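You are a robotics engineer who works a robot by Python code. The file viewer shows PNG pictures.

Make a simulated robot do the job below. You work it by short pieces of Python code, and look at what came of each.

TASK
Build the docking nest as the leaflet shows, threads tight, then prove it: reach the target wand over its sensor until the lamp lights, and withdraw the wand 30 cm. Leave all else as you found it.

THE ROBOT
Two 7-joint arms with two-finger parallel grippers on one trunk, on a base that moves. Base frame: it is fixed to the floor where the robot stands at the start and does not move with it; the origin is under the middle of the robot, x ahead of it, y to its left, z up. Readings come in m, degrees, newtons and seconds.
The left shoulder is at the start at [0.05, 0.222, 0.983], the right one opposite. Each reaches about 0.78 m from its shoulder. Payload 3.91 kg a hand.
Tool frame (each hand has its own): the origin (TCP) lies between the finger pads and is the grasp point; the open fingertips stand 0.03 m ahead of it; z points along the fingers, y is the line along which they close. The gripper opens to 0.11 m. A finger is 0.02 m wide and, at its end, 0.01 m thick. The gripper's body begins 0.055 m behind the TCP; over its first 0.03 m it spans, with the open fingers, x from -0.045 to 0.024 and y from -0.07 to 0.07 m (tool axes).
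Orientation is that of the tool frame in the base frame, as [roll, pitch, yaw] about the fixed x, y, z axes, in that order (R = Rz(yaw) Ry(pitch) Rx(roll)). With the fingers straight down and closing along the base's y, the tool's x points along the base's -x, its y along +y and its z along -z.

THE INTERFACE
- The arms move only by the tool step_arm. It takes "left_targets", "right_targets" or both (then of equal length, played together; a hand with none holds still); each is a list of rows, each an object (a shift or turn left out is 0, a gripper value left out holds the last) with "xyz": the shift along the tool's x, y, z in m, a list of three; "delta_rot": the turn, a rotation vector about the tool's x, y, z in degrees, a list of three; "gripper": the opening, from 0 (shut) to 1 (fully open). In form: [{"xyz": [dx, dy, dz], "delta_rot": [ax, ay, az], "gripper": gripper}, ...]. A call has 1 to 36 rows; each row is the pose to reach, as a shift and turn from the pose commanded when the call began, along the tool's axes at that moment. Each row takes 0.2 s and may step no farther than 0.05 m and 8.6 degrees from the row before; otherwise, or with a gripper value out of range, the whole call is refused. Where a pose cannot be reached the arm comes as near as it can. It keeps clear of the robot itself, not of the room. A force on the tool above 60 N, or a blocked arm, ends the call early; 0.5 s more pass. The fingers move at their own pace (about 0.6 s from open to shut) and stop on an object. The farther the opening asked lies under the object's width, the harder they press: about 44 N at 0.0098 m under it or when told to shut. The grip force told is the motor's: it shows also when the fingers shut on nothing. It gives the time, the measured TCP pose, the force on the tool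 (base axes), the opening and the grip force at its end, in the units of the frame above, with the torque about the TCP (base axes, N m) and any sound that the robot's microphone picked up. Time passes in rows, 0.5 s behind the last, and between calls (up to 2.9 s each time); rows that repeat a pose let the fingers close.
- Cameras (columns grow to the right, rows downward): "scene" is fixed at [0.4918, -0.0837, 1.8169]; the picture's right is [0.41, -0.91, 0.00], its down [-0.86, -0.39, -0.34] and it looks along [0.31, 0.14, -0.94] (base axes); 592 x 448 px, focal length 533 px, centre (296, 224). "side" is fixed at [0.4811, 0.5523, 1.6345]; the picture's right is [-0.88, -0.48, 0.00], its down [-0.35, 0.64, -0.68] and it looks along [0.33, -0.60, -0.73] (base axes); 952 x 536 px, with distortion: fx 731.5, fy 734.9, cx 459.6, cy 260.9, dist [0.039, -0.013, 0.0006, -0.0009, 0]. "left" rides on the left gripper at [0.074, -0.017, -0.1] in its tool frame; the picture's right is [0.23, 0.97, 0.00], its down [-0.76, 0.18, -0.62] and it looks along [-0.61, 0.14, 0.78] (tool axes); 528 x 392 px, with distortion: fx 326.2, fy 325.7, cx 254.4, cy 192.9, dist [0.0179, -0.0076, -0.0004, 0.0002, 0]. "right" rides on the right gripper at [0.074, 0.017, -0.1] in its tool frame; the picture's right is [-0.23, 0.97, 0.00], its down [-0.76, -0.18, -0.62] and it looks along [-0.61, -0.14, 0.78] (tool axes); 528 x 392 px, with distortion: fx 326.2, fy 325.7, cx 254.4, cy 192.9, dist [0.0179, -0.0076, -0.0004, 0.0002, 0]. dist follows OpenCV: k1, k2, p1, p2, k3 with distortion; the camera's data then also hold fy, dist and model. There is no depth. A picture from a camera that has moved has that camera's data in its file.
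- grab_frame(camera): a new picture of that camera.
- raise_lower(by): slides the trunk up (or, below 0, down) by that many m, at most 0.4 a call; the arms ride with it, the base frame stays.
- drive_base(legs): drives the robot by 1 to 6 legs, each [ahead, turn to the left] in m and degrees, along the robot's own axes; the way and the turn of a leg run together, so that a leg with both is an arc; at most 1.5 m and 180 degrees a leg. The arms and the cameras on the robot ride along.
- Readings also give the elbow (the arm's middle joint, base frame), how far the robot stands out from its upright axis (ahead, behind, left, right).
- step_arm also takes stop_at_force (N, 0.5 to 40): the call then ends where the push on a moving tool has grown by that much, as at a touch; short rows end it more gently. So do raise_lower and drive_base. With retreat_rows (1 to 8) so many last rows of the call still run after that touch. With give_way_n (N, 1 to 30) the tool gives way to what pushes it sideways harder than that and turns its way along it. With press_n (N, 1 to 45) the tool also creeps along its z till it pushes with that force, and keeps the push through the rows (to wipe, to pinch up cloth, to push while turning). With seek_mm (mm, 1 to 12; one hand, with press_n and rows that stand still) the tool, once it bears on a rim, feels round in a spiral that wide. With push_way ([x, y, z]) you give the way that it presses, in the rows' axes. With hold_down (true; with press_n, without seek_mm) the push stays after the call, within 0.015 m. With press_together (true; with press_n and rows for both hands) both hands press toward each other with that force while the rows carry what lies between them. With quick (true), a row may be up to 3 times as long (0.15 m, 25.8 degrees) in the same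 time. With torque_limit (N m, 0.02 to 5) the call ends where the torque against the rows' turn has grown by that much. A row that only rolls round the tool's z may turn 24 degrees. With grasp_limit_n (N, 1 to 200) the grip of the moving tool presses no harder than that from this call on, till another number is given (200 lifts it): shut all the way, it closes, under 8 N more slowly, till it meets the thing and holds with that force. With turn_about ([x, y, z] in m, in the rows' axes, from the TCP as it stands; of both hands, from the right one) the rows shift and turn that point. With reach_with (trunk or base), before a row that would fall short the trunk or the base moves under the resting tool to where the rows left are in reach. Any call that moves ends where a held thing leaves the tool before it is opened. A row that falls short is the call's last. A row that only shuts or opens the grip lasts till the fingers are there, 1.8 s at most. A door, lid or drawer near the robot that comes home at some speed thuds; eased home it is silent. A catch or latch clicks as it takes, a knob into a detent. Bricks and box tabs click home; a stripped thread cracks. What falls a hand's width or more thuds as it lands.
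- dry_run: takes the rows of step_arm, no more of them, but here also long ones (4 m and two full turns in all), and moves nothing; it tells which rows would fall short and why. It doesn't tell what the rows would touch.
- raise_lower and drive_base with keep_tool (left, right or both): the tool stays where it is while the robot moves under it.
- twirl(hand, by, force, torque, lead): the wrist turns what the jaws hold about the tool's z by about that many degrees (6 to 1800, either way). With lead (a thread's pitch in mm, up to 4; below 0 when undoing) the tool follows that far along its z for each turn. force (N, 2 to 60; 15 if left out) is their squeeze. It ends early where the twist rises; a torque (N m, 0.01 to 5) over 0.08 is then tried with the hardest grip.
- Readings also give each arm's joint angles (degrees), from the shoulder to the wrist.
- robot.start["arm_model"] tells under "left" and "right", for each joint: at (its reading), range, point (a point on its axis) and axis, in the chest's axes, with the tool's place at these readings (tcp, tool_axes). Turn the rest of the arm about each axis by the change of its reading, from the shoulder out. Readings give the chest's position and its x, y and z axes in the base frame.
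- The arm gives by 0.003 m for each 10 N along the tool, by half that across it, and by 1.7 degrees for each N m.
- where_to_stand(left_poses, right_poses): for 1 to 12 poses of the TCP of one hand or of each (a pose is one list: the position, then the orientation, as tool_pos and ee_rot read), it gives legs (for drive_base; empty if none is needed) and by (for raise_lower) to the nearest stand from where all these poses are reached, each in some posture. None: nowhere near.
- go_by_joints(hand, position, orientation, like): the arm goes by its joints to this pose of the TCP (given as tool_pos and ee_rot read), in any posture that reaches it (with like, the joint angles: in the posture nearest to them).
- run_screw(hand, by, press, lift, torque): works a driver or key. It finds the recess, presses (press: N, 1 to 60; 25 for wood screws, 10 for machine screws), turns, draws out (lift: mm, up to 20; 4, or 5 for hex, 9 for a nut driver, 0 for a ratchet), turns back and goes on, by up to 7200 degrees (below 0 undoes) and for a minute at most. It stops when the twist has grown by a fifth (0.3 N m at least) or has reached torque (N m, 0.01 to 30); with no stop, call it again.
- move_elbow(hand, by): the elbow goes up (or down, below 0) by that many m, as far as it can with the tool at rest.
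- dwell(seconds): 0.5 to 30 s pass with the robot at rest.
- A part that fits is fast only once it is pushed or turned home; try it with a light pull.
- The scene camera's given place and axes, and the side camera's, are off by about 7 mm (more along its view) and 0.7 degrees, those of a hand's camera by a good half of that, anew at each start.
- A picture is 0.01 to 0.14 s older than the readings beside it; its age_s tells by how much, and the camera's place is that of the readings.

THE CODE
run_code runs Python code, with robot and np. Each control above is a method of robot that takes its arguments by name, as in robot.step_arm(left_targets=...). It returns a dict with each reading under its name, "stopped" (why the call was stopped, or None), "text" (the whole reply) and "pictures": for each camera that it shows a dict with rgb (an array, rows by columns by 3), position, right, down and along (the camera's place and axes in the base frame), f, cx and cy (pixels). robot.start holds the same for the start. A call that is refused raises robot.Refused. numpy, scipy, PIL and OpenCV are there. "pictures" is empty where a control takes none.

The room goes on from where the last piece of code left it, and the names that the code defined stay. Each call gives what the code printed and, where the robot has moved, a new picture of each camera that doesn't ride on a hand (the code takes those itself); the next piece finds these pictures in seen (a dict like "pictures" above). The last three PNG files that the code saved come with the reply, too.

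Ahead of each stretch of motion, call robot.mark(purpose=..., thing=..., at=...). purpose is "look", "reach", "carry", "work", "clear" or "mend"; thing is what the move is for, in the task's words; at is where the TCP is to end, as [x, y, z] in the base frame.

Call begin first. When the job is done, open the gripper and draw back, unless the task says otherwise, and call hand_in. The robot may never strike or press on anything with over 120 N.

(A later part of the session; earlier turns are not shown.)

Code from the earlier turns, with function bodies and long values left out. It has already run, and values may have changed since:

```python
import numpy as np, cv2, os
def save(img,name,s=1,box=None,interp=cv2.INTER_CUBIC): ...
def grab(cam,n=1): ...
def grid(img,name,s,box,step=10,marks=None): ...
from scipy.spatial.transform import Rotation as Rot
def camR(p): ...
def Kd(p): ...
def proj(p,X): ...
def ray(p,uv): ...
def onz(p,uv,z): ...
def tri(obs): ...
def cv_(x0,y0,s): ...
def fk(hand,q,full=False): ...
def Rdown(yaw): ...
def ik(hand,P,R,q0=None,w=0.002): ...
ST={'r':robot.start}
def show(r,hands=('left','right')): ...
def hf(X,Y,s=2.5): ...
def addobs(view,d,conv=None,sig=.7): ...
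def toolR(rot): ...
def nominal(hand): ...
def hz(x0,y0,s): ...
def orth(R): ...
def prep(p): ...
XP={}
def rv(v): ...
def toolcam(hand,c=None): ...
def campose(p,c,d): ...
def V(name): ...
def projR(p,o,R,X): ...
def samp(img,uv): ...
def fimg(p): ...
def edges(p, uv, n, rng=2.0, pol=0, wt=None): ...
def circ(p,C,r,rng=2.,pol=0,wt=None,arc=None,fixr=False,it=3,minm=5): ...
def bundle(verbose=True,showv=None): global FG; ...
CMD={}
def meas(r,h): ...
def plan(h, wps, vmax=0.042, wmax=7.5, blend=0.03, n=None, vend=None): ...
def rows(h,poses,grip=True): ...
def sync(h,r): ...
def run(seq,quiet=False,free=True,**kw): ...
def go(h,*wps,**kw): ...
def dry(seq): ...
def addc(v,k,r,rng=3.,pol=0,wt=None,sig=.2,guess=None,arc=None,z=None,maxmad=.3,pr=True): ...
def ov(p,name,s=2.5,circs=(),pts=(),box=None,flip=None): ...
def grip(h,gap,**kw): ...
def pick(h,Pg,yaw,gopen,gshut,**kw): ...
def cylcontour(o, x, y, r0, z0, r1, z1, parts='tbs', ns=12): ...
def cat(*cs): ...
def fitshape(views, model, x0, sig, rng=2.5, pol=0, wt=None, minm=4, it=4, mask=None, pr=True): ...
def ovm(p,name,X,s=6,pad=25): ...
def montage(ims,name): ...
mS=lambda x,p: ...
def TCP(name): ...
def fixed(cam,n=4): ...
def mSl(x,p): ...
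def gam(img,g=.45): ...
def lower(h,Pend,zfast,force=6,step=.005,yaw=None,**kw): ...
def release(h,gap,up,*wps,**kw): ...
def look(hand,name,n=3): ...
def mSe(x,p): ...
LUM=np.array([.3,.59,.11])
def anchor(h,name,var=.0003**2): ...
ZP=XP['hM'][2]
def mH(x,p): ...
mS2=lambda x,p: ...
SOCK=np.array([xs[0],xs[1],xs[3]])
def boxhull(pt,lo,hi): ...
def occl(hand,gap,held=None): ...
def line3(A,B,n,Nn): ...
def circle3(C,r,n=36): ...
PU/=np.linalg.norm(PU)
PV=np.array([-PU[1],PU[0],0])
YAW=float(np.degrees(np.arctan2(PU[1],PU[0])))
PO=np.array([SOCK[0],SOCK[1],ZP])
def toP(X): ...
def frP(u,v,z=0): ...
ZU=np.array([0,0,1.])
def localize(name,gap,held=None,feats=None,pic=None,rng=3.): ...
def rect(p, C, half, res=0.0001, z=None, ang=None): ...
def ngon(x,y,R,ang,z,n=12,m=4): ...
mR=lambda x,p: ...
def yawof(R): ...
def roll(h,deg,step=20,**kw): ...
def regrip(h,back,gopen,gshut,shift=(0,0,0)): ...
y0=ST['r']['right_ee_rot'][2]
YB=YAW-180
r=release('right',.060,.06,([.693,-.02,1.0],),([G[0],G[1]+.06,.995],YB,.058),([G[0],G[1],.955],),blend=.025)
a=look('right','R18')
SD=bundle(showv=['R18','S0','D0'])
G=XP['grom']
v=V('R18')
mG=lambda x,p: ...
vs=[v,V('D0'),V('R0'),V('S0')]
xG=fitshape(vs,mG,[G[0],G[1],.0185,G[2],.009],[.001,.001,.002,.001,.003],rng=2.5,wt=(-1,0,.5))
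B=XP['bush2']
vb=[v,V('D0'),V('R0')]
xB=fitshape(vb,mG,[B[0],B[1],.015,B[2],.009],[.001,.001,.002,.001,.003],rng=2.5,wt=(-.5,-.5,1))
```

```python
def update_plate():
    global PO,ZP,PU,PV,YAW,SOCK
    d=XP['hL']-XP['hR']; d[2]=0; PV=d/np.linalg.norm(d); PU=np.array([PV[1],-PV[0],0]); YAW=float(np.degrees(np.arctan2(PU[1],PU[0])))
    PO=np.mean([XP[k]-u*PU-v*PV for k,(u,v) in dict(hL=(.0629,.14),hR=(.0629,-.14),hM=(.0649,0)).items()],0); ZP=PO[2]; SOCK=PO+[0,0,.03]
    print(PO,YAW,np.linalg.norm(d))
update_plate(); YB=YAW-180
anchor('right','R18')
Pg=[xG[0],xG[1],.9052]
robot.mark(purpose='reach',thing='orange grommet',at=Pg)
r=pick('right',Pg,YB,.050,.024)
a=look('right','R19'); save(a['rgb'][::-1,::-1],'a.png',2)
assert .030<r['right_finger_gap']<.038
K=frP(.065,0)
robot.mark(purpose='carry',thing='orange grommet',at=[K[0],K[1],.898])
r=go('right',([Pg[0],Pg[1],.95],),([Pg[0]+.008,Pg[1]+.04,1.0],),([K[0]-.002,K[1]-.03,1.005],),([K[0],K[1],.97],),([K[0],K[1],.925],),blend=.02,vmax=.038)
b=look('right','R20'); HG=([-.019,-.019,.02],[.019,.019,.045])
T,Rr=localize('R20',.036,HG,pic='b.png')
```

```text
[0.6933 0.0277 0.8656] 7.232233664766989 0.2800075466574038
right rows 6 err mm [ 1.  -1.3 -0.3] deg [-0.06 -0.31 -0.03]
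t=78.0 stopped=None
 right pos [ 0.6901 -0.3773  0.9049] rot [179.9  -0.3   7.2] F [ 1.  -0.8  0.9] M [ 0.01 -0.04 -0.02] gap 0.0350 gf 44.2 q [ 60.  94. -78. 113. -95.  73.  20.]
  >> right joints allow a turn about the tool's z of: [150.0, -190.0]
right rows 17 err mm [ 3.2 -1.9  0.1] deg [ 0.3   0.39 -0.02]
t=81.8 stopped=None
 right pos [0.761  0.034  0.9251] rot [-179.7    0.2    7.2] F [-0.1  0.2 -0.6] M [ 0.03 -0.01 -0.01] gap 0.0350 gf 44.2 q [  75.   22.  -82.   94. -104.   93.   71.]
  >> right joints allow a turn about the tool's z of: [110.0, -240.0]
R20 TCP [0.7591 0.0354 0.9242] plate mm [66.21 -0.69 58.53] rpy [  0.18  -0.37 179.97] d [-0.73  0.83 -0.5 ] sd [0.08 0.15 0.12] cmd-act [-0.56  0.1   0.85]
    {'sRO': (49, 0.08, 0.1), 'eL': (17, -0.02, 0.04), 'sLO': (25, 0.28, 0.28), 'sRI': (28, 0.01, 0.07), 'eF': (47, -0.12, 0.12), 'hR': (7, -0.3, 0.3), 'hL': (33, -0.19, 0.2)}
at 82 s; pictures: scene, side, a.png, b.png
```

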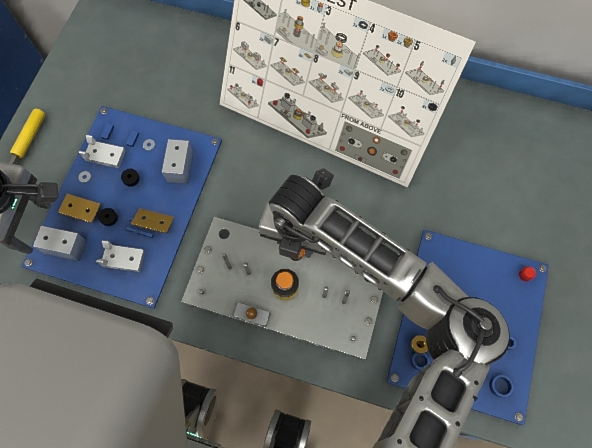

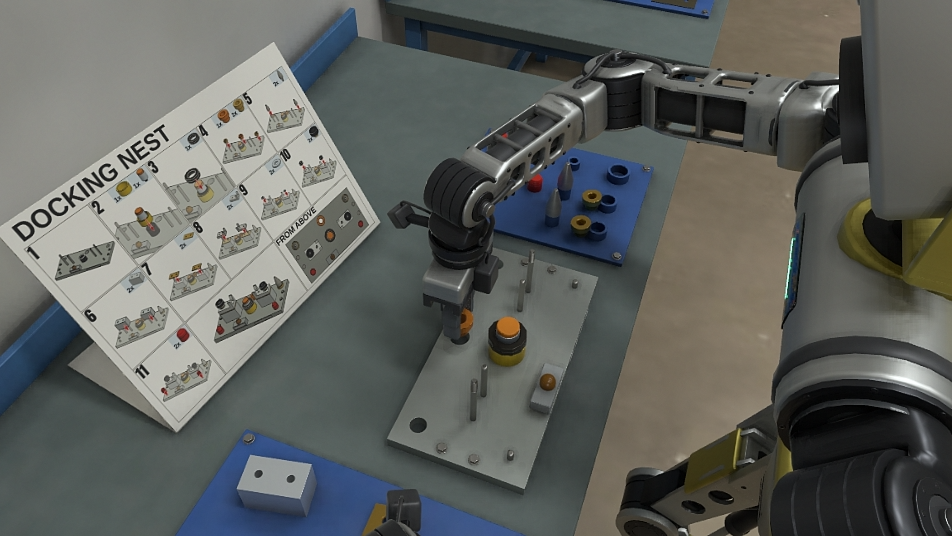

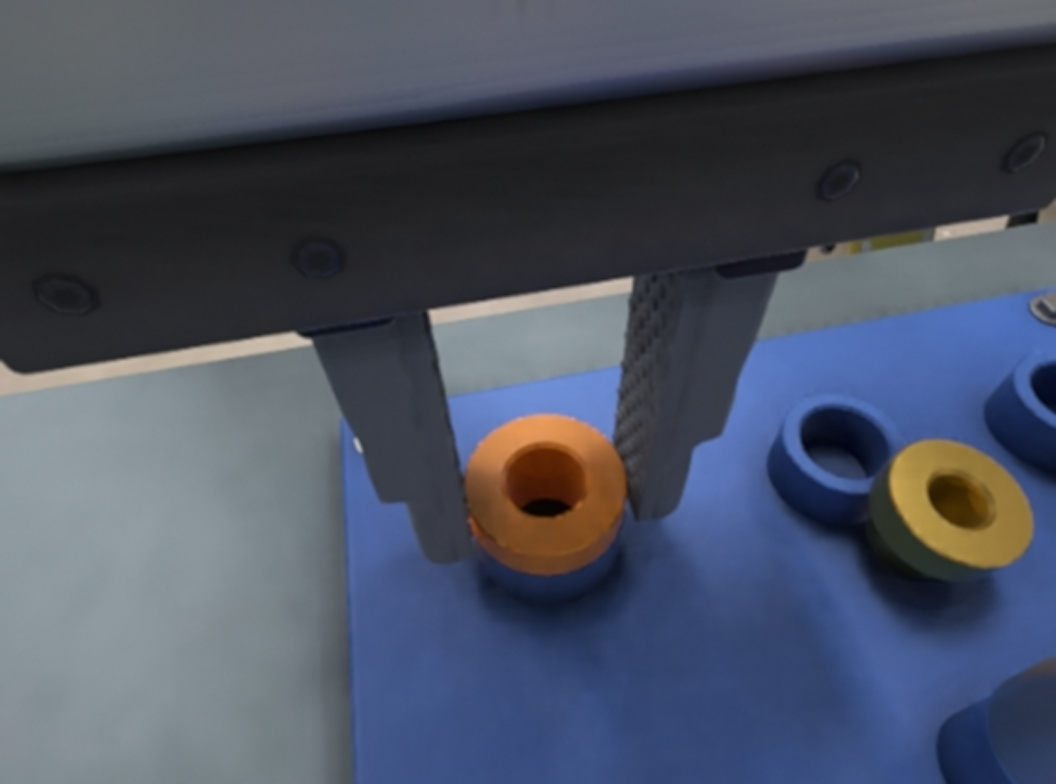

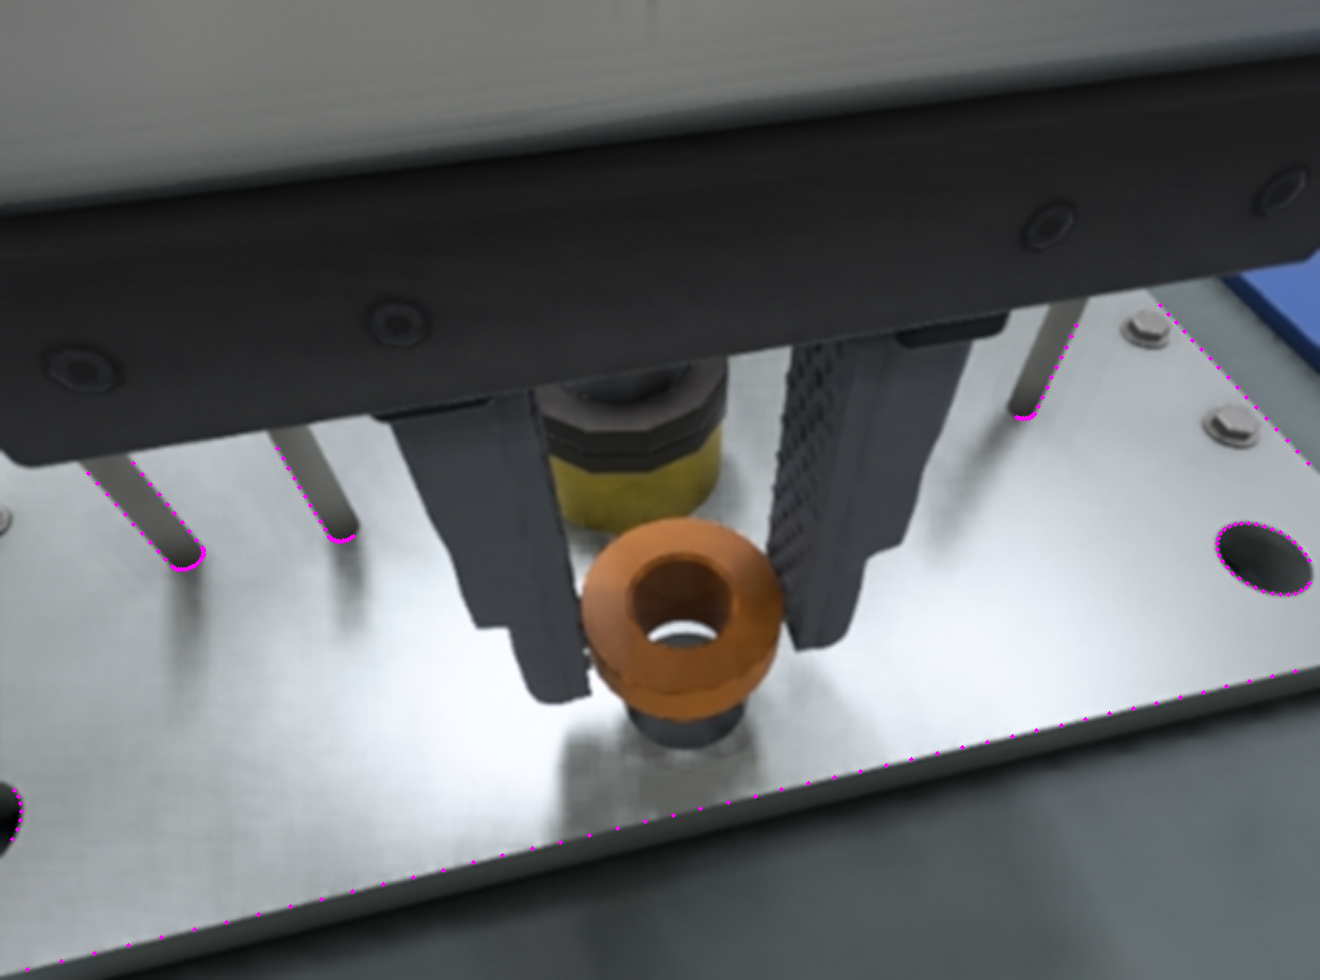

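```python
def tilt(R): return np.round(np.degrees(Rot.from_matrix(R@Rdown(yawof(R)).T).as_rotvec())[:2],2),round(yawof(R),2)
print(tilt(Rr))
v=V('R20'); sd_=fixed('side'); print(TCP('R19')[0])
x19=fitshape([V('R19')],mG,xG,[.002,.002,0,0,0],rng=3,wt=(-1,0,.5)); print('at grasp',(x19[:2]-TCP('R19')[0][:2])*1e3,x19[3]-TCP('R19')[0][2])
for vs in ([v],[v,sd_]):
    x=fitshape(vs,mG,[T[0],T[1],xG[2],T[2]-.0215,xG[4]],[.002,.002,.0001,.0005,.0003],rng=2.5,wt=(-1,0,1)); print(toP(x[:2])*1e3,(x[:2]-T[:2])*1e3,x[3]-T[2])
montage([ovm(p,None,mG(x,p)[0],s,12) for p,s in ((v,5),(sd_,10))],'a.png')
```

```text
(array([0.23, 0.12]), -172.79)
[ 0.6899 -0.3766  0.9043]
fit [ 689.67 -376.93   17.93  883.57    9.82] sd [0.04 0.04 0.   0.   0.  ] | mad [(0.23, 64)]
at grasp [-0.1882 -0.3164] -0.020717893446776436
fit [757.96  35.39  17.72 902.48  11.19] sd [0.34 0.04 0.09 0.55 0.25] | mad [(0.16, 66)]
[65.0871 -0.5438] [-1.1307 -0.0001] -0.02169091931792244
fit [758.61  35.33  17.57 903.52  11.04] sd [0.11 0.03 0.05 0.19 0.23] | mad [(0.16, 66), (0.22, 28)]
[65.7228 -0.6807] [-0.4829 -0.0558] -0.02064741062735076
at 82 s; pictures: a.png
```

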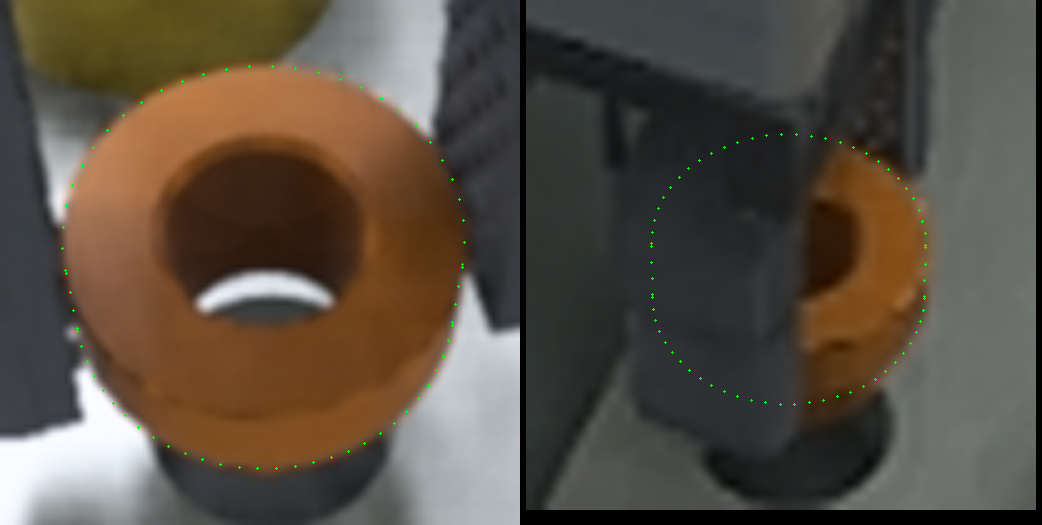

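```python
anchor('right','R20')
tg=T-.0006*PU+.0006*PV; tg[2]=.887
robot.mark(purpose='work',thing='orange grommet',at=[tg[0],tg[1],.897])
r=lower('right',tg,1,force=22,step=.004,yaw=YB)
b=look('right','R21'); T,Rr=localize('R21',.036,HG,pic='b.png')
v=V('R21'); x=fitshape([v],mG,[T[0],T[1],xG[2],T[2]-.021,xG[4]],[.002,.002,.0001,.0005,.0003],rng=2.5,wt=(-1,0,1)); print(toP(x[:2])*1e3,x[3]-ZP)
```

```text
right rows 10 err mm [ 0.5 -0.1 10.1] deg [-0.17 -0.22 -0.03]
t=84.1 stopped=None
 right pos [0.7589 0.0358 0.8971] rot [179.8  -0.2   7.2] F [-0.8 -4.  16.9] M [-0.04  0.15  0.03] gap 0.0350 gf 44.4 q [  72.   21.  -84.   92. -107.   90.   71.]
  >> right joints allow a turn about the tool's z of: [120.0, -240.0]
R21 TCP [0.7579 0.0366 0.8966] plate mm [65.2   0.65 30.92] rpy [ -0.26   0.15 179.98] d [-0.31  0.93 -0.54] sd [0.08 0.15 0.13] cmd-act [ 0.5  -0.68 -9.56]
    {'sRO': (33, 0.12, 0.13), 'eL': (4, 0.08, 0.08), 'sLO': (16, 0.11, 0.11), 'sRI': (24, 0.05, 0.08), 'eF': (34, -0.14, 0.14), 'hL': (12, -0.19, 0.19)}
fit [757.51  36.41  17.74 875.21   9.51] sd [0.41 0.04 0.1  0.68 0.22] | mad [(0.12, 64)]
[64.7707  0.5248] 0.009563922794900148
at 84 s; pictures: scene, side, b.png
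```

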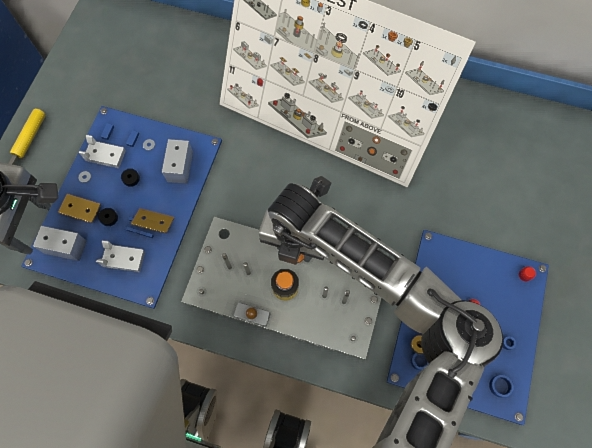

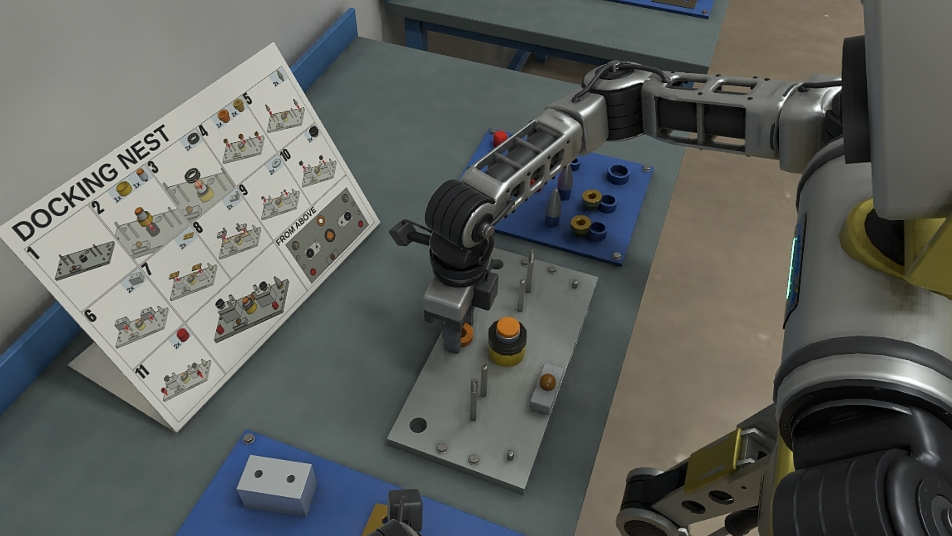

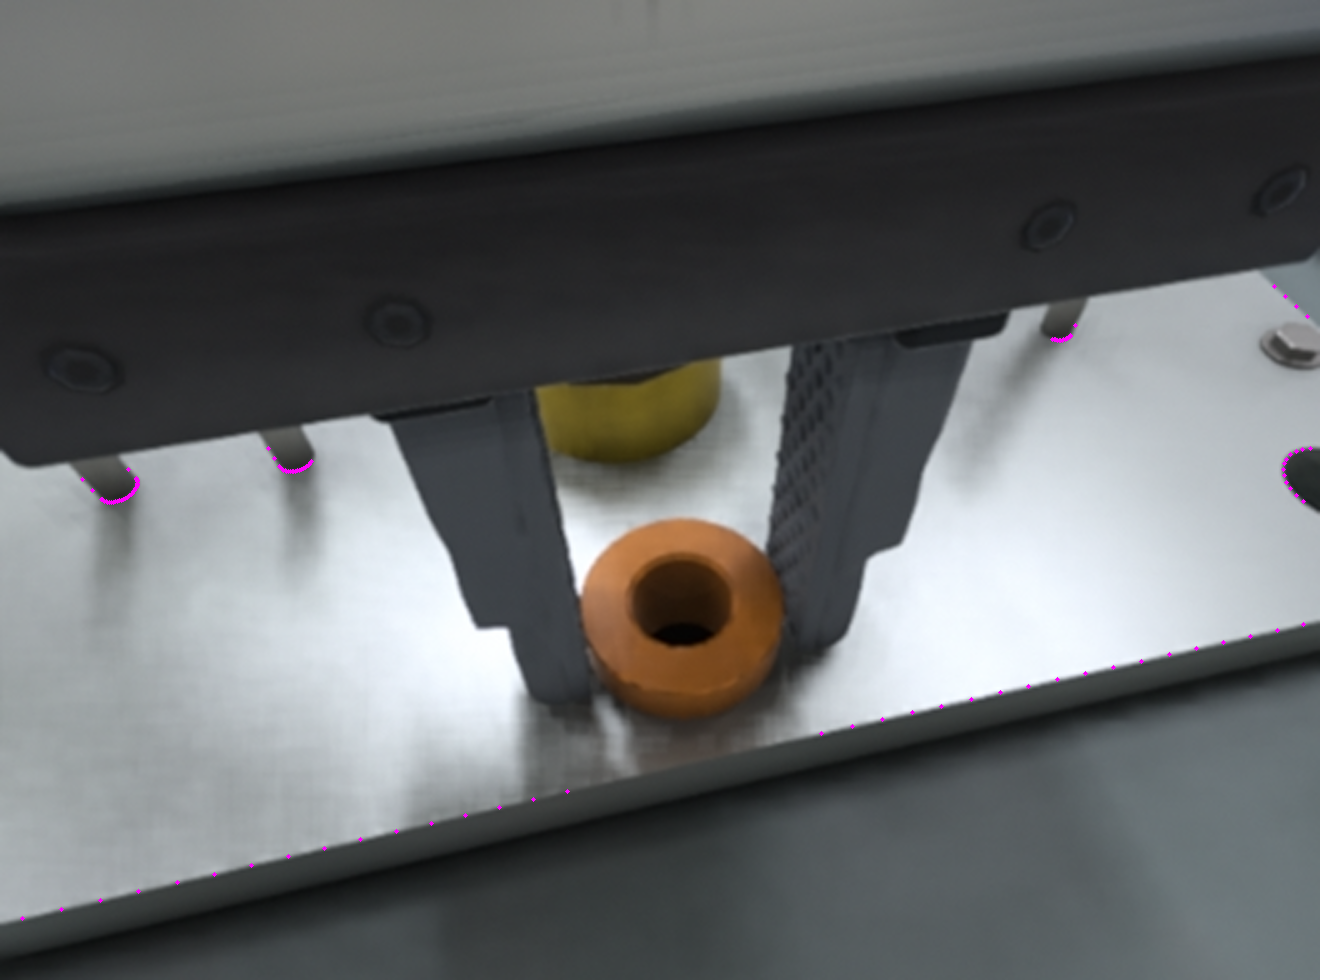

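```python
c=CMD['right']; Pp=c['P'].copy(); Pp[2]=.9000
pl=[(np.array([Pp[0],Pp[1],z]),c['R'],None) for z in (.893,.898,.900,.900,.900)]
r=run({'right':pl},free=False)
b=look('right','R22'); T2,_=localize('R22',.036,HG)
```

```text
right rows 5 err mm [-0.5 -0.7  1.6] deg [-0.29 -0.14 -0.03]
t=85.6 stopped=None
 right pos [0.7579 0.0352 0.9016] rot [179.7  -0.1   7.2] F [ 0.4  0.  -1.3] M [-0.03 -0.07 -0.03] gap 0.0350 gf 44.5 q [  73.   21.  -84.   93. -106.   91.   71.]
  >> right joints allow a turn about the tool's z of: [110.0, -240.0]
R22 TCP [0.758  0.0365 0.9009] plate mm [65.27  0.57 35.24] rpy [ -0.16   0.35 179.97] d [-0.22  0.76 -0.95] sd [0.08 0.15 0.13] cmd-act [ 0.42 -0.61 -0.88]
    {'sRO': (35, 0.1, 0.12), 'eL': (6, 0.04, 0.05), 'sLO': (19, 0.11, 0.11), 'sRI': (23, 0.09, 0.09), 'eF': (41, -0.12, 0.12), 'hL': (15, -0.13, 0.13)}
at 86 s; pictures: scene, side
```

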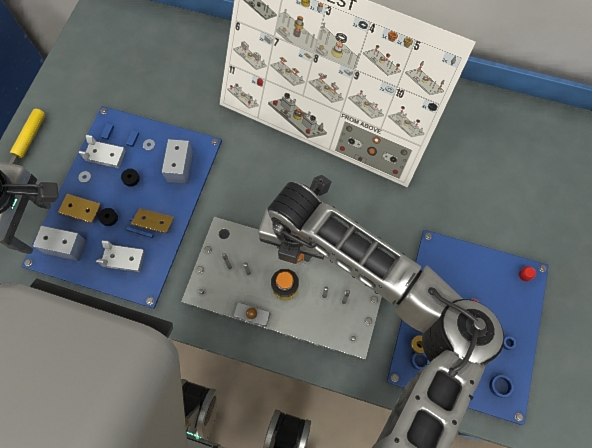

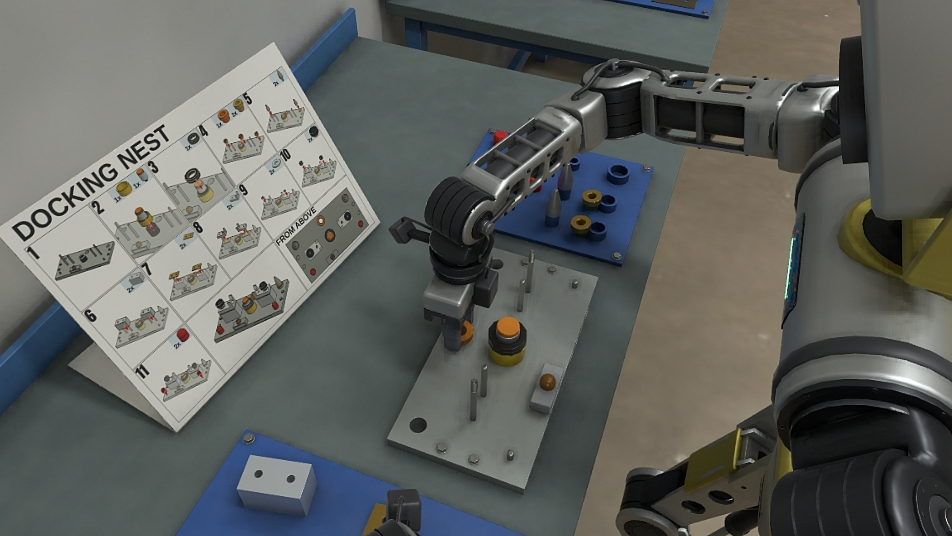

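```python
c=CMD['right']; Pp=c['P'].copy(); Pp[:2]+=-.0003*PV[:2]; R_=c['R']
z=lambda a: np.array([Pp[0],Pp[1],a])
robot.mark(purpose='mend',thing='orange grommet',at=[Pp[0],Pp[1],.900])
pl=[(z(.8965),R_,c['g']),(z(.8965),R_,.042/.11),(z(.9000),R_,.042/.11),(z(.9000),R_,.042/.11),(z(.9000),R_,.024/.11)]
r=run({'right':pl},free=False)
b=look('right','R23'); T3,_=localize('R23',.036,HG)
v=V('R23'); x=fitshape([v],mG,[T3[0],T3[1],xG[2],T3[2]-.025,xG[4]],[.002,.002,.0001,.001,.0003],rng=2.5,wt=(-1,0,1)); print(toP(x[:2])*1e3,x[3]-ZP)
robot.mark(purpose='work',thing='orange grommet',at=[Pp[0],Pp[1],.899])
r=lower('right',z(.877),1,force=35,step=.004)
b=look('right','R24'); T4_,_=localize('R24',.036,HG,pic='b.png')
v=V('R24'); x=fitshape([v],mG,[T4_[0],T4_[1],xG[2],T4_[2]-.025,xG[4]],[.002,.002,.0001,.001,.0003],rng=2.5,wt=(-1,0,1)); print(toP(x[:2])*1e3,x[3]-ZP)
```

```text
right rows 5 err mm [-0.6 -0.   1.5] deg [-0.19 -0.12 -0.03]
t=87.2 stopped=None
 right pos [0.7579 0.0356 0.9015] rot [179.8  -0.1   7.2] F [-0.3  1.5 -0.6] M [ 0.08 -0.01  0.04] gap 0.0350 gf 43.7 q [  73.   21.  -84.   93. -106.   91.   71.]
  >> right joints allow a turn about the tool's z of: [110.0, -240.0]
R23 TCP [0.7573 0.0357 0.9008] plate mm [64.52 -0.12 35.11] rpy [ -0.23   0.24 179.99] d [-0.13 -0.05  0.25] sd [0.08 0.15 0.13] cmd-act [ 1.11 -0.12 -0.75]
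    {'sRO': (36, 0.09, 0.1), 'eL': (5, 0.04, 0.04), 'sLO': (21, 0.11, 0.12), 'sRI': (23, 0.05, 0.09), 'eF': (41, -0.09, 0.1), 'hL': (13, -0.19, 0.19)}
fit [757.25  35.7   17.88 874.32   9.63] sd [0.48 0.05 0.11 0.83 0.21] | mad [(0.1, 66)]
[64.4198 -0.1476] 0.008674209351500095
right rows 6 err mm [ 1.5 -0.5 19.3] deg [-0.19 -0.12 -0.03]
t=89.2 stopped=stopped in row 6 (right hand): the force on the tool changed by as much as was asked; the commanded pose now lies on the row's line, as far along as the tool got
 right pos [0.76   0.0351 0.8963] rot [179.8  -0.1   7.2] F [-2.5 -1.9  2.9] M [ 0.04  0.07 -0.02] gap 0.0350 gf 43.5 q [  72.   21.  -84.   92. -107.   91.   71.]
  >> right joints allow a turn about the tool's z of: [110.0, -240.0] | stopped in row 6 (right hand): the force on the tool changed by as much as was asked; the commanded pose now lies on the row's line, as far along as the tool got
R24 TCP [0.7583 0.0363 0.8957] plate mm [65.55  0.28 30.06] rpy [ -0.21   0.28 179.95] d [-0.89  1.37 -0.16] sd [0.08 0.16 0.14] cmd-act [ 0.14 -0.65  0.6 ]
    {'sRO': (33, 0.15, 0.15), 'eL': (3, 0.13, 0.13), 'sLO': (17, 0.19, 0.19), 'sRI': (22, -0.03, 0.09), 'eF': (34, -0.13, 0.13), 'hL': (11, -0.17, 0.17)}
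fit [757.19  36.15  17.98 873.75   9.65] sd [0.48 0.05 0.11 0.78 0.23] | mad [(0.16, 63)]
[64.4238  0.3066] 0.008105535584138068
at 89 s; pictures: scene, side, b.png
```

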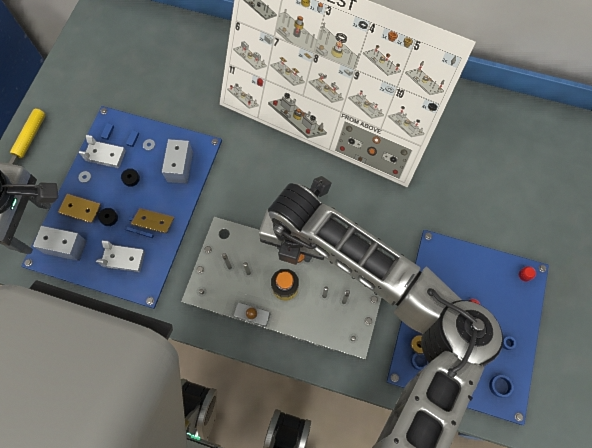

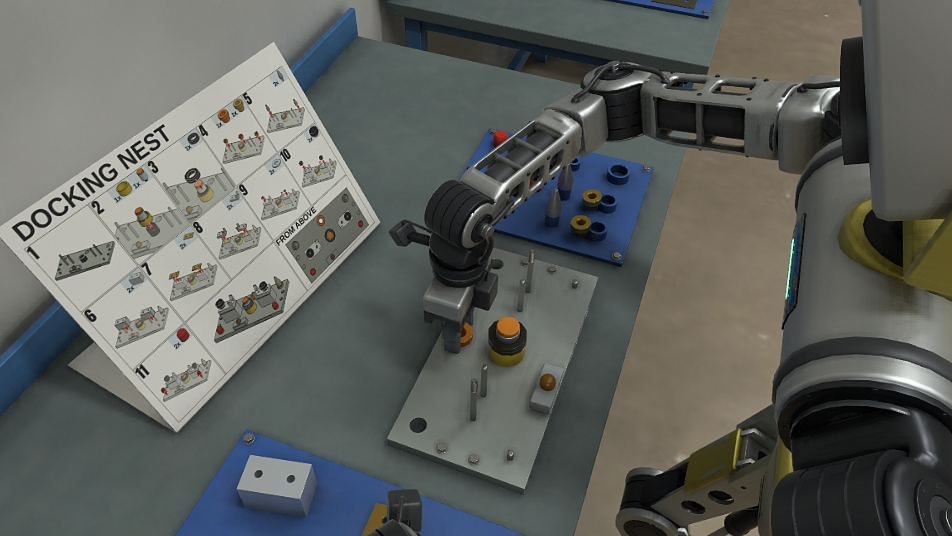

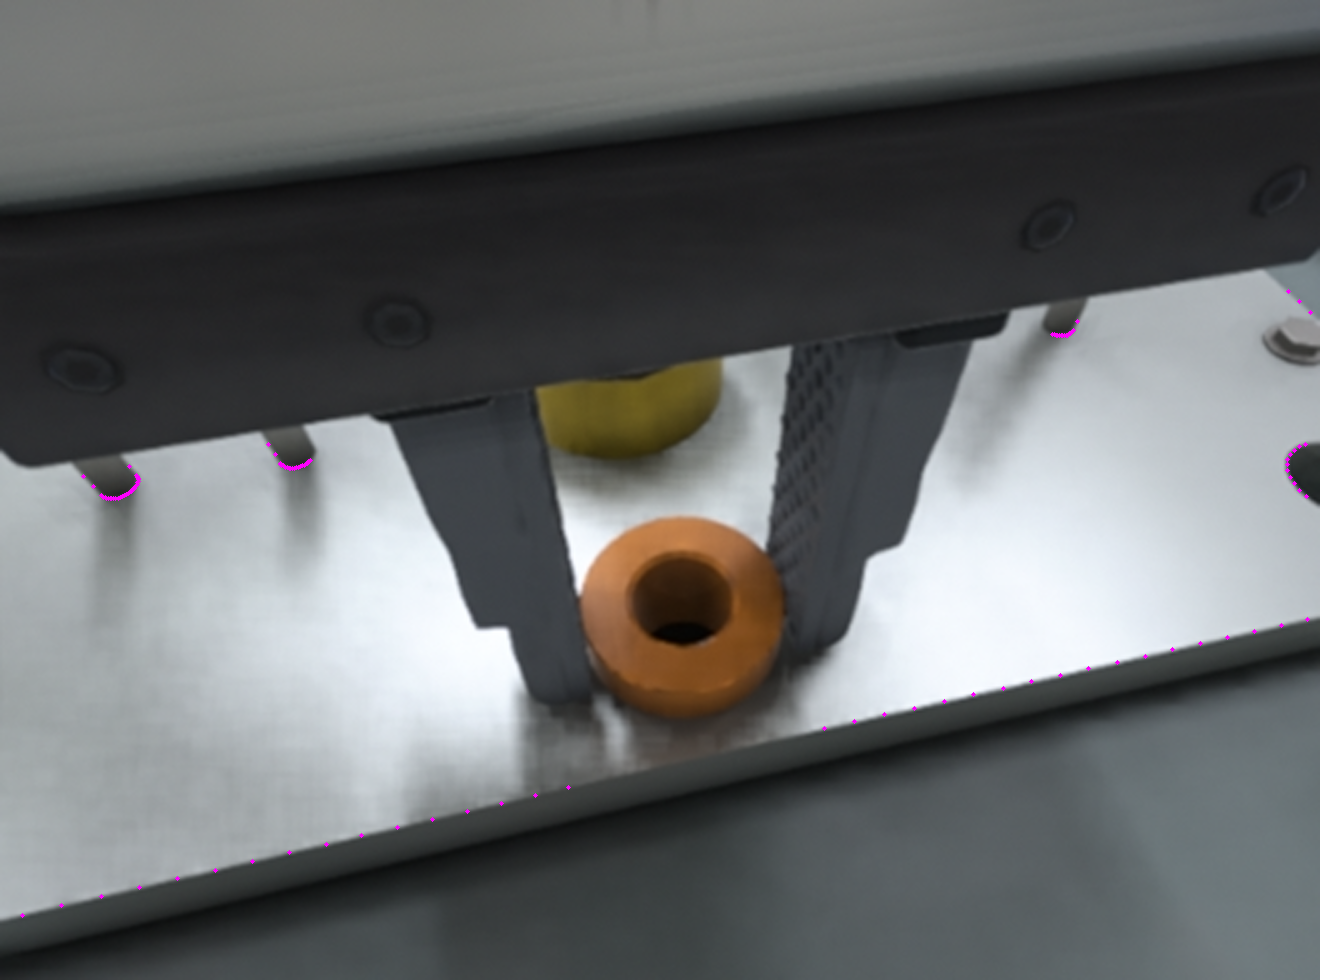

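```python
sd_=fixed('side',8); v=V('R24'); H=frP(.0649,0)
print('plate/table heights')
v20=V('R20')
m=lambda x,p: line3(frP(.09,.12,x[0]),frP(.09,-.09,x[0]),40,-ZU)
for z0 in (-.010,-.013): print(fitshape([v20],m,[z0],[.003],rng=4))
mG2=lambda x,p: cat(cylcontour(p['position'],x[0],x[1],x[2],x[3]-x[4],x[2],x[3],'tbn',ns=4),circle3([x[0],x[1],x[3]],x[5]))
for n in ('R21','R23','R24'):
    vv=V(n); x=fitshape([vv],mG2,[H[0],H[1],.018,ZP+.0095,.0098,.009],[.002,.002,.00005,.002,.001,.001],rng=2); print(n,toP(x[:2])*1e3,(x[3]-ZP)*1e3)
x=fitshape([v,sd_],mG2,x,[.002,.002,.0003,.002,.001,.001],rng=2,mask=lambda p,X,uv:(uv[:,0]>459.5)|(p['hand']!='side')); print(toP(x[:2])*1e3,(x[3]-ZP)*1e3)
montage([ovm(p,None,mG2(x,p)[0],s,14) for p,s in ((v,6),(sd_,12))],'a.png')
save(gam(v['rgb'][::-1,::-1],.7),'b.png',7,(195,190,355,330))
```

```text
plate/table heights
fit [-15.69] sd [0.09] | mad [(0.07, 40)]
[-0.0157]
fit [-15.69] sd [0.09] | mad [(0.07, 40)]
[-0.0157]
fit [757.37  36.42  18.   874.52   8.29   8.85] sd [0.25 0.03 0.05 0.41 0.18 0.04] | mad [(0.19, 106)]
R21 [64.6347  0.5541] 8.873767582860292
fit [757.54  35.7   18.   874.4    8.62   8.86] sd [0.23 0.03 0.05 0.41 0.19 0.04] | mad [(0.22, 112)]
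R23 [64.7082 -0.1881] 8.754007024160625
fit [758.01  36.11  18.   874.67   8.25   8.84] sd [0.24 0.03 0.05 0.39 0.18 0.04] | mad [(0.22, 114)]
R24 [65.2279  0.1598] 9.030170376630565
fit [758.17  36.07  17.98 874.96   8.2    8.84] sd [0.05 0.03 0.03 0.09 0.15 0.03] | mad [(0.19, 113), (0.22, 56)]
[65.3819  0.1029] 9.316907354685044
at 89 s; pictures: a.png, b.png
```

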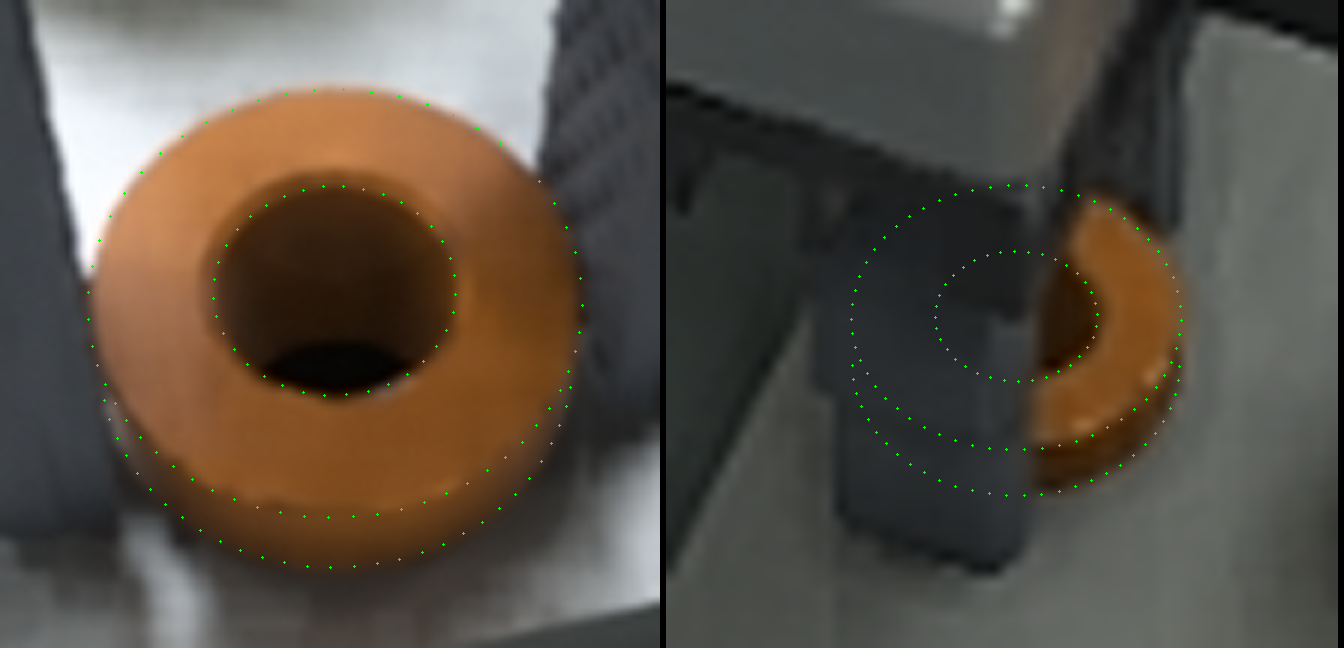

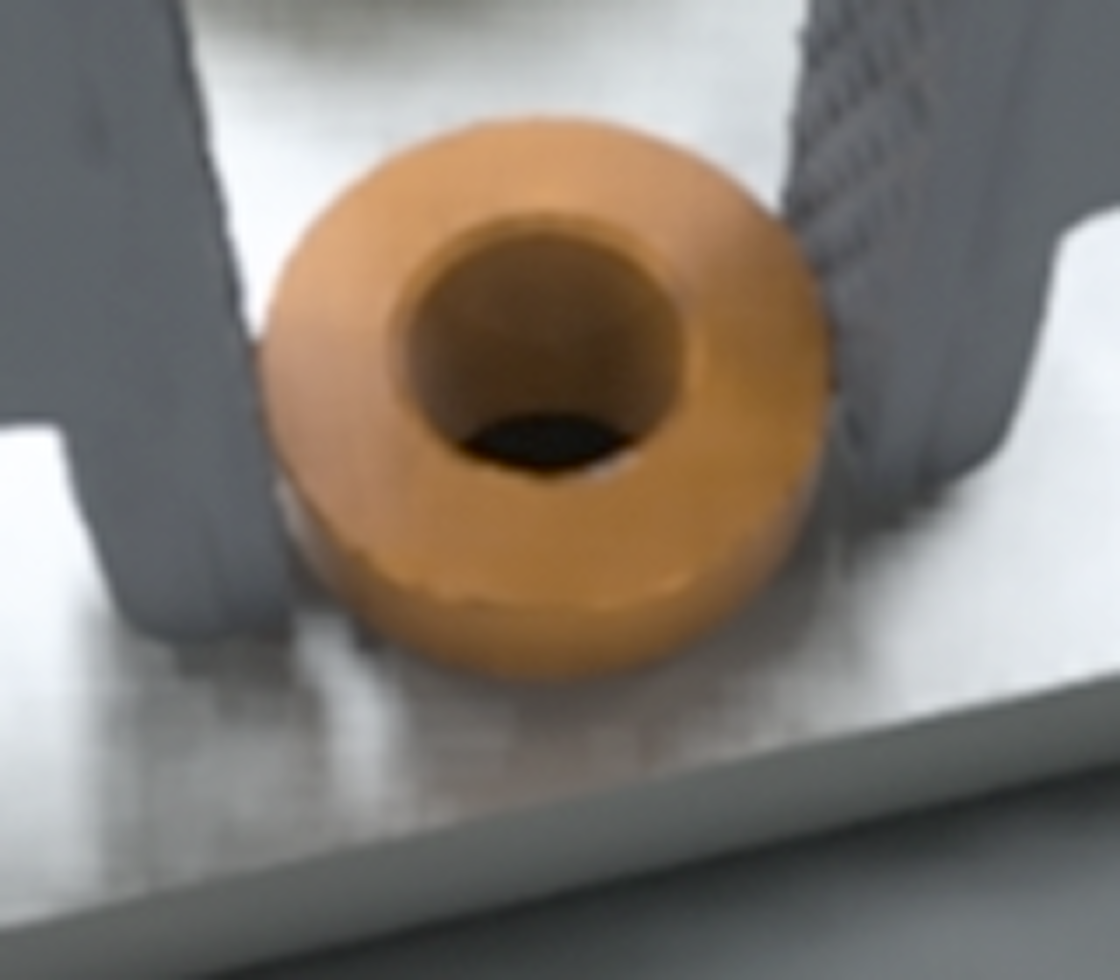

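```python
def yawfix(h,P0,P1,e):
    # a long move that ends off sideways tells the error in my note of the commanded heading
    d=(P1-P0)[:2]
    return np.degrees(np.cross(np.r_[d,0],np.r_[e[:2],0])[2]/(d@d))
CMD['right']['P']=T4_.copy(); CMD['right']['R']=Rdown(YB+.1)
B=XP['bush1']
robot.mark(purpose='reach',thing='brass bush',at=[B[0],B[1],.9055])
r=release('right',.046,.075,([.752,-.02,1.0],),([B[0]+.01,B[1]+.04,.997],YB,.046),([B[0],B[1],.955],),blend=.025)
a=look('right','R25'); save(a['rgb'][::-1,::-1],'a.png',2.5)
mB=lambda x,p: cat(circle3([x[0],x[1],x[3]],x[2],48))
v=V('R25'); xB=fitshape([v],mB,[B[0],B[1],.0148,B[2]],[.003,.003,.001,0],rng=4,wt=-LUM); print(TCP('R25')[0],CMD['right']['P'])
ovm(v,'b.png',mB(xB,v)[0],6)
```

```text
right rows 12 err mm [ 0.4 -1.7  0.6] deg [-0.19 -0.12 -0.03]
t=92.7 stopped=None
 right pos [ 0.6951 -0.2272  0.9556] rot [179.8  -0.1   7.2] F [-0.3 -0.6 -0.5] M [ 0.02  0.   -0.01] gap 0.0460 gf 0.0 q [ 68.  76. -73. 127. -97.  90.  50.]
  >> right joints allow a turn about the tool's z of: [120.0, -220.0]
fit [ 696.6  -226.43   14.95  882.14] sd [0.09 0.06 0.05 0.  ] | mad [(0.4, 47)]
[ 0.6939 -0.2269  0.9543] [ 0.6948 -0.226   0.9552]
at 93 s; pictures: scene, side, a.png, b.png
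```

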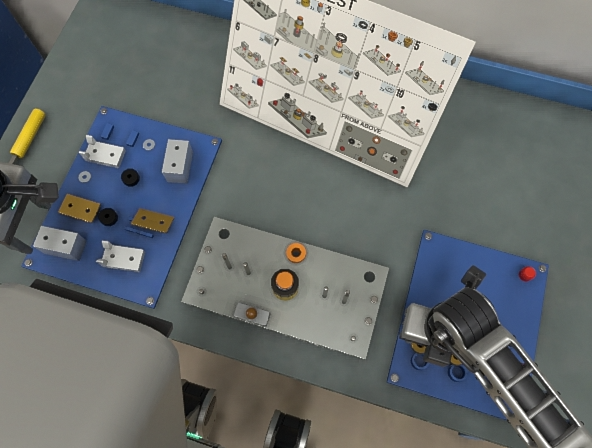

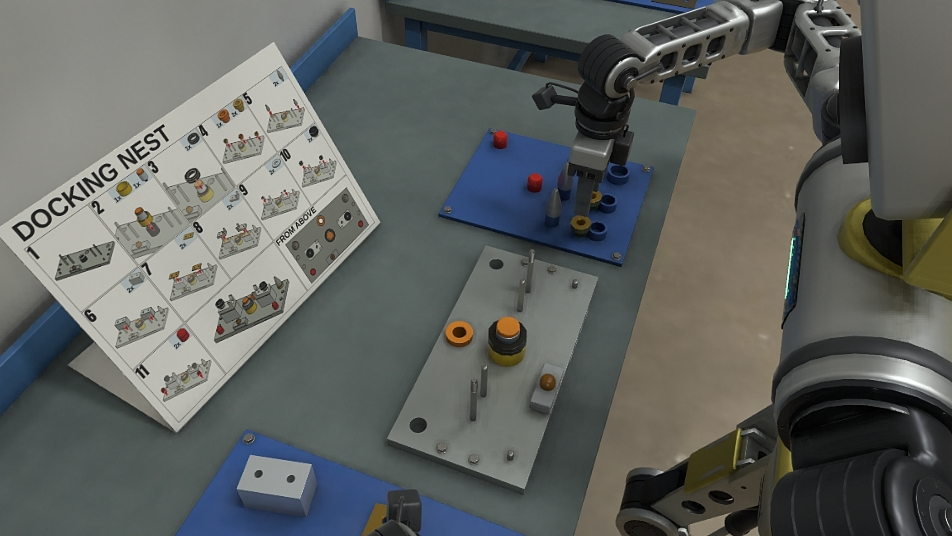

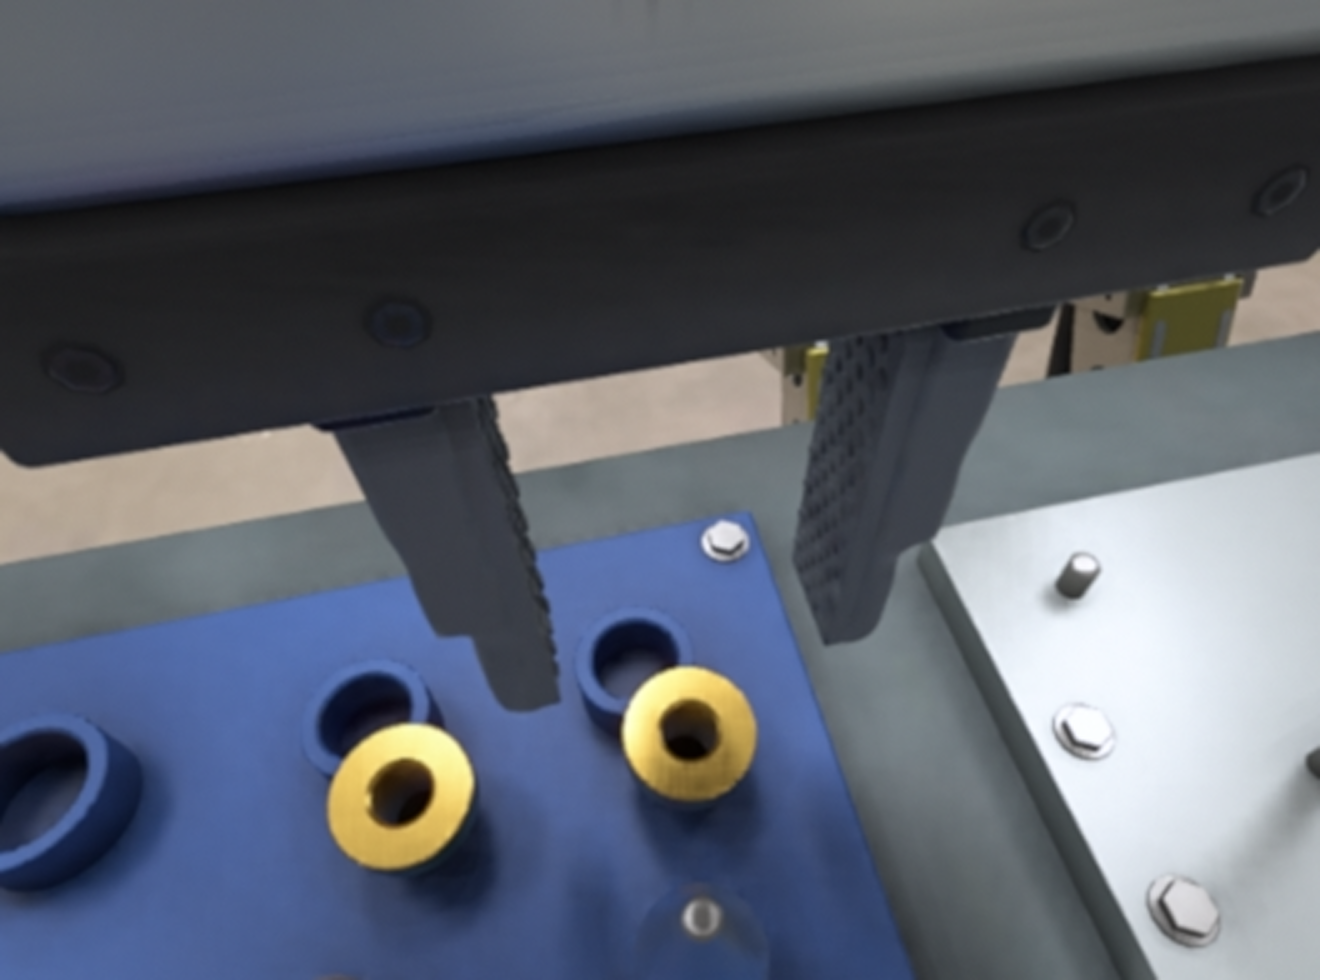

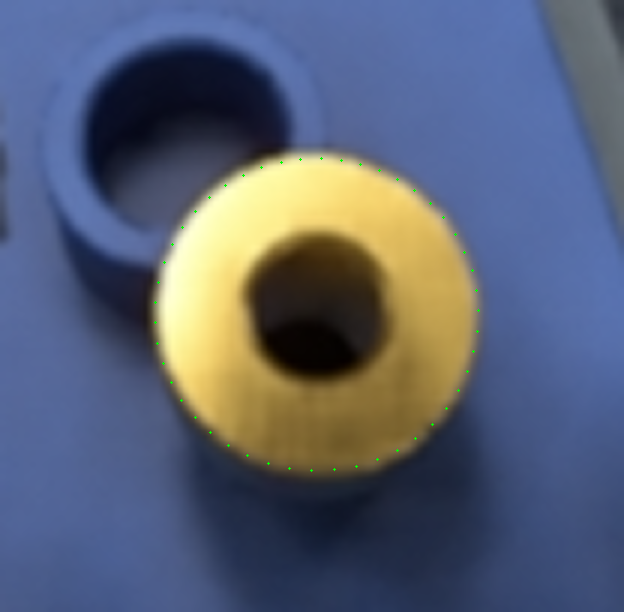

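```python
addobs('R25',dict(tR_NL=(727,537),pNR=(930,541),gR=(1084,561),bRN=(1087,726),bRF=(1190,907),pin1=(703,916)),hf,.6)
addc('R25','bush1',.0065,2,1,guess=hf(690,730),sig=.3); addc('R25','bush2',.0065,2,1,guess=hf(402,793),sig=.3)
SD=bundle(showv=['R25','R18']); update_plate()
def circle3t(C,r,ax,ay,n=48):
    X,T,Nn=circle3([0,0,0],r,n); R=rv([ax,ay,0]); return X@R.T+C,T@R.T,Nn@R.T
mBt=lambda x,p: circle3t(np.array([x[0],x[1],x[3]]),x[2],x[4],x[5])
for k,ns in (('bush1',('R25','R0','S0','D0')),('bush2',('R25','R18','R19','R0','S0','D0'))):
    B=XP[k]; vs=[V(n) for n in ns]
    x=fitshape(vs,mBt,[B[0],B[1],.015,B[2],0,0],[.002,.002,.001,.002,.1,.1],rng=2.5,wt=-LUM); print(k,B,np.degrees(x[4:]))
    montage([ovm(p,None,mBt(x,p)[0],4 if n in('R25','R18','R19') else 7,10) for p,n in zip(vs,ns)],'a.png' if k=='bush1' else 'b.png')
    if k=='bush1': xB1=x
    else: xB2=x
print(TCP('R25')[0])
```

```text
R25 bush1 d [-0.09  0.17] r 7.14 mad 0.11 n 0.90 
R25 bush2 d [0.84 0.26] r 7.25 mad 0.11 n 0.92 
right finger res [-0.04 -0.31  0.1  -0.17 -0.12 -0.23 -0.12  0.54]
left finger res [-0.02  0.34 -0.15 -0.29  0.04  0.21  0.21 -0.09]
scene [ 10.45  -3.87 -10.76] [ 0.26 -0.32  0.13] sd [2.19 1.62 1.06] [0.13 0.1  0.04]
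side [-1.83 -1.43  4.79] [-0.05  0.08 -0.25] sd [2.12 1.13 1.91] [0.11 0.11 0.09]
left [-1.85  0.68  3.69] [ 0.15 -0.39  0.11] sd [0.35 0.22 0.75] [0.08 0.07 0.05]
right [-1.34 -2.15 -2.03] [0.09 0.7  0.09] sd [0.32 0.2  0.74] [0.08 0.06 0.04]
FG [0.0098 0.0298 0.0009] [0.0001 0.0007 0.0002]
R25 8 rms 1.44 [('pNR', 3.9)] [-0.78  0.69  0.23]
R18 4 rms 0.52 [] [ 0.36 -0.61 -0.37]
[0.6937 0.0276 0.865 ] 7.246379157187556 0.2802618348595175
fit [ 695.45 -225.6    14.9   881.74  -80.6    71.78] sd [0.04 0.04 0.03 0.09 9.38 8.8 ] | mad [(0.16, 48), (0.11, 48), (0.12, 48), (0.17, 47)]
bush1 [ 0.6953 -0.2255  0.8818] [-4.618   4.1129]
fit [ 702.52 -288.28   14.91  881.37  -52.06   74.86] sd [0.03 0.03 0.02 0.05 4.42 4.95] | mad [(0.19, 48), (0.27, 48), (0.22, 42), (0.23, 48), (0.16, 48), (0.23, 48)]
bush2 [ 0.7026 -0.2882  0.8818] [-2.9828  4.2892]
[ 0.6931 -0.2262  0.9545]
at 93 s; pictures: a.png, b.png
```

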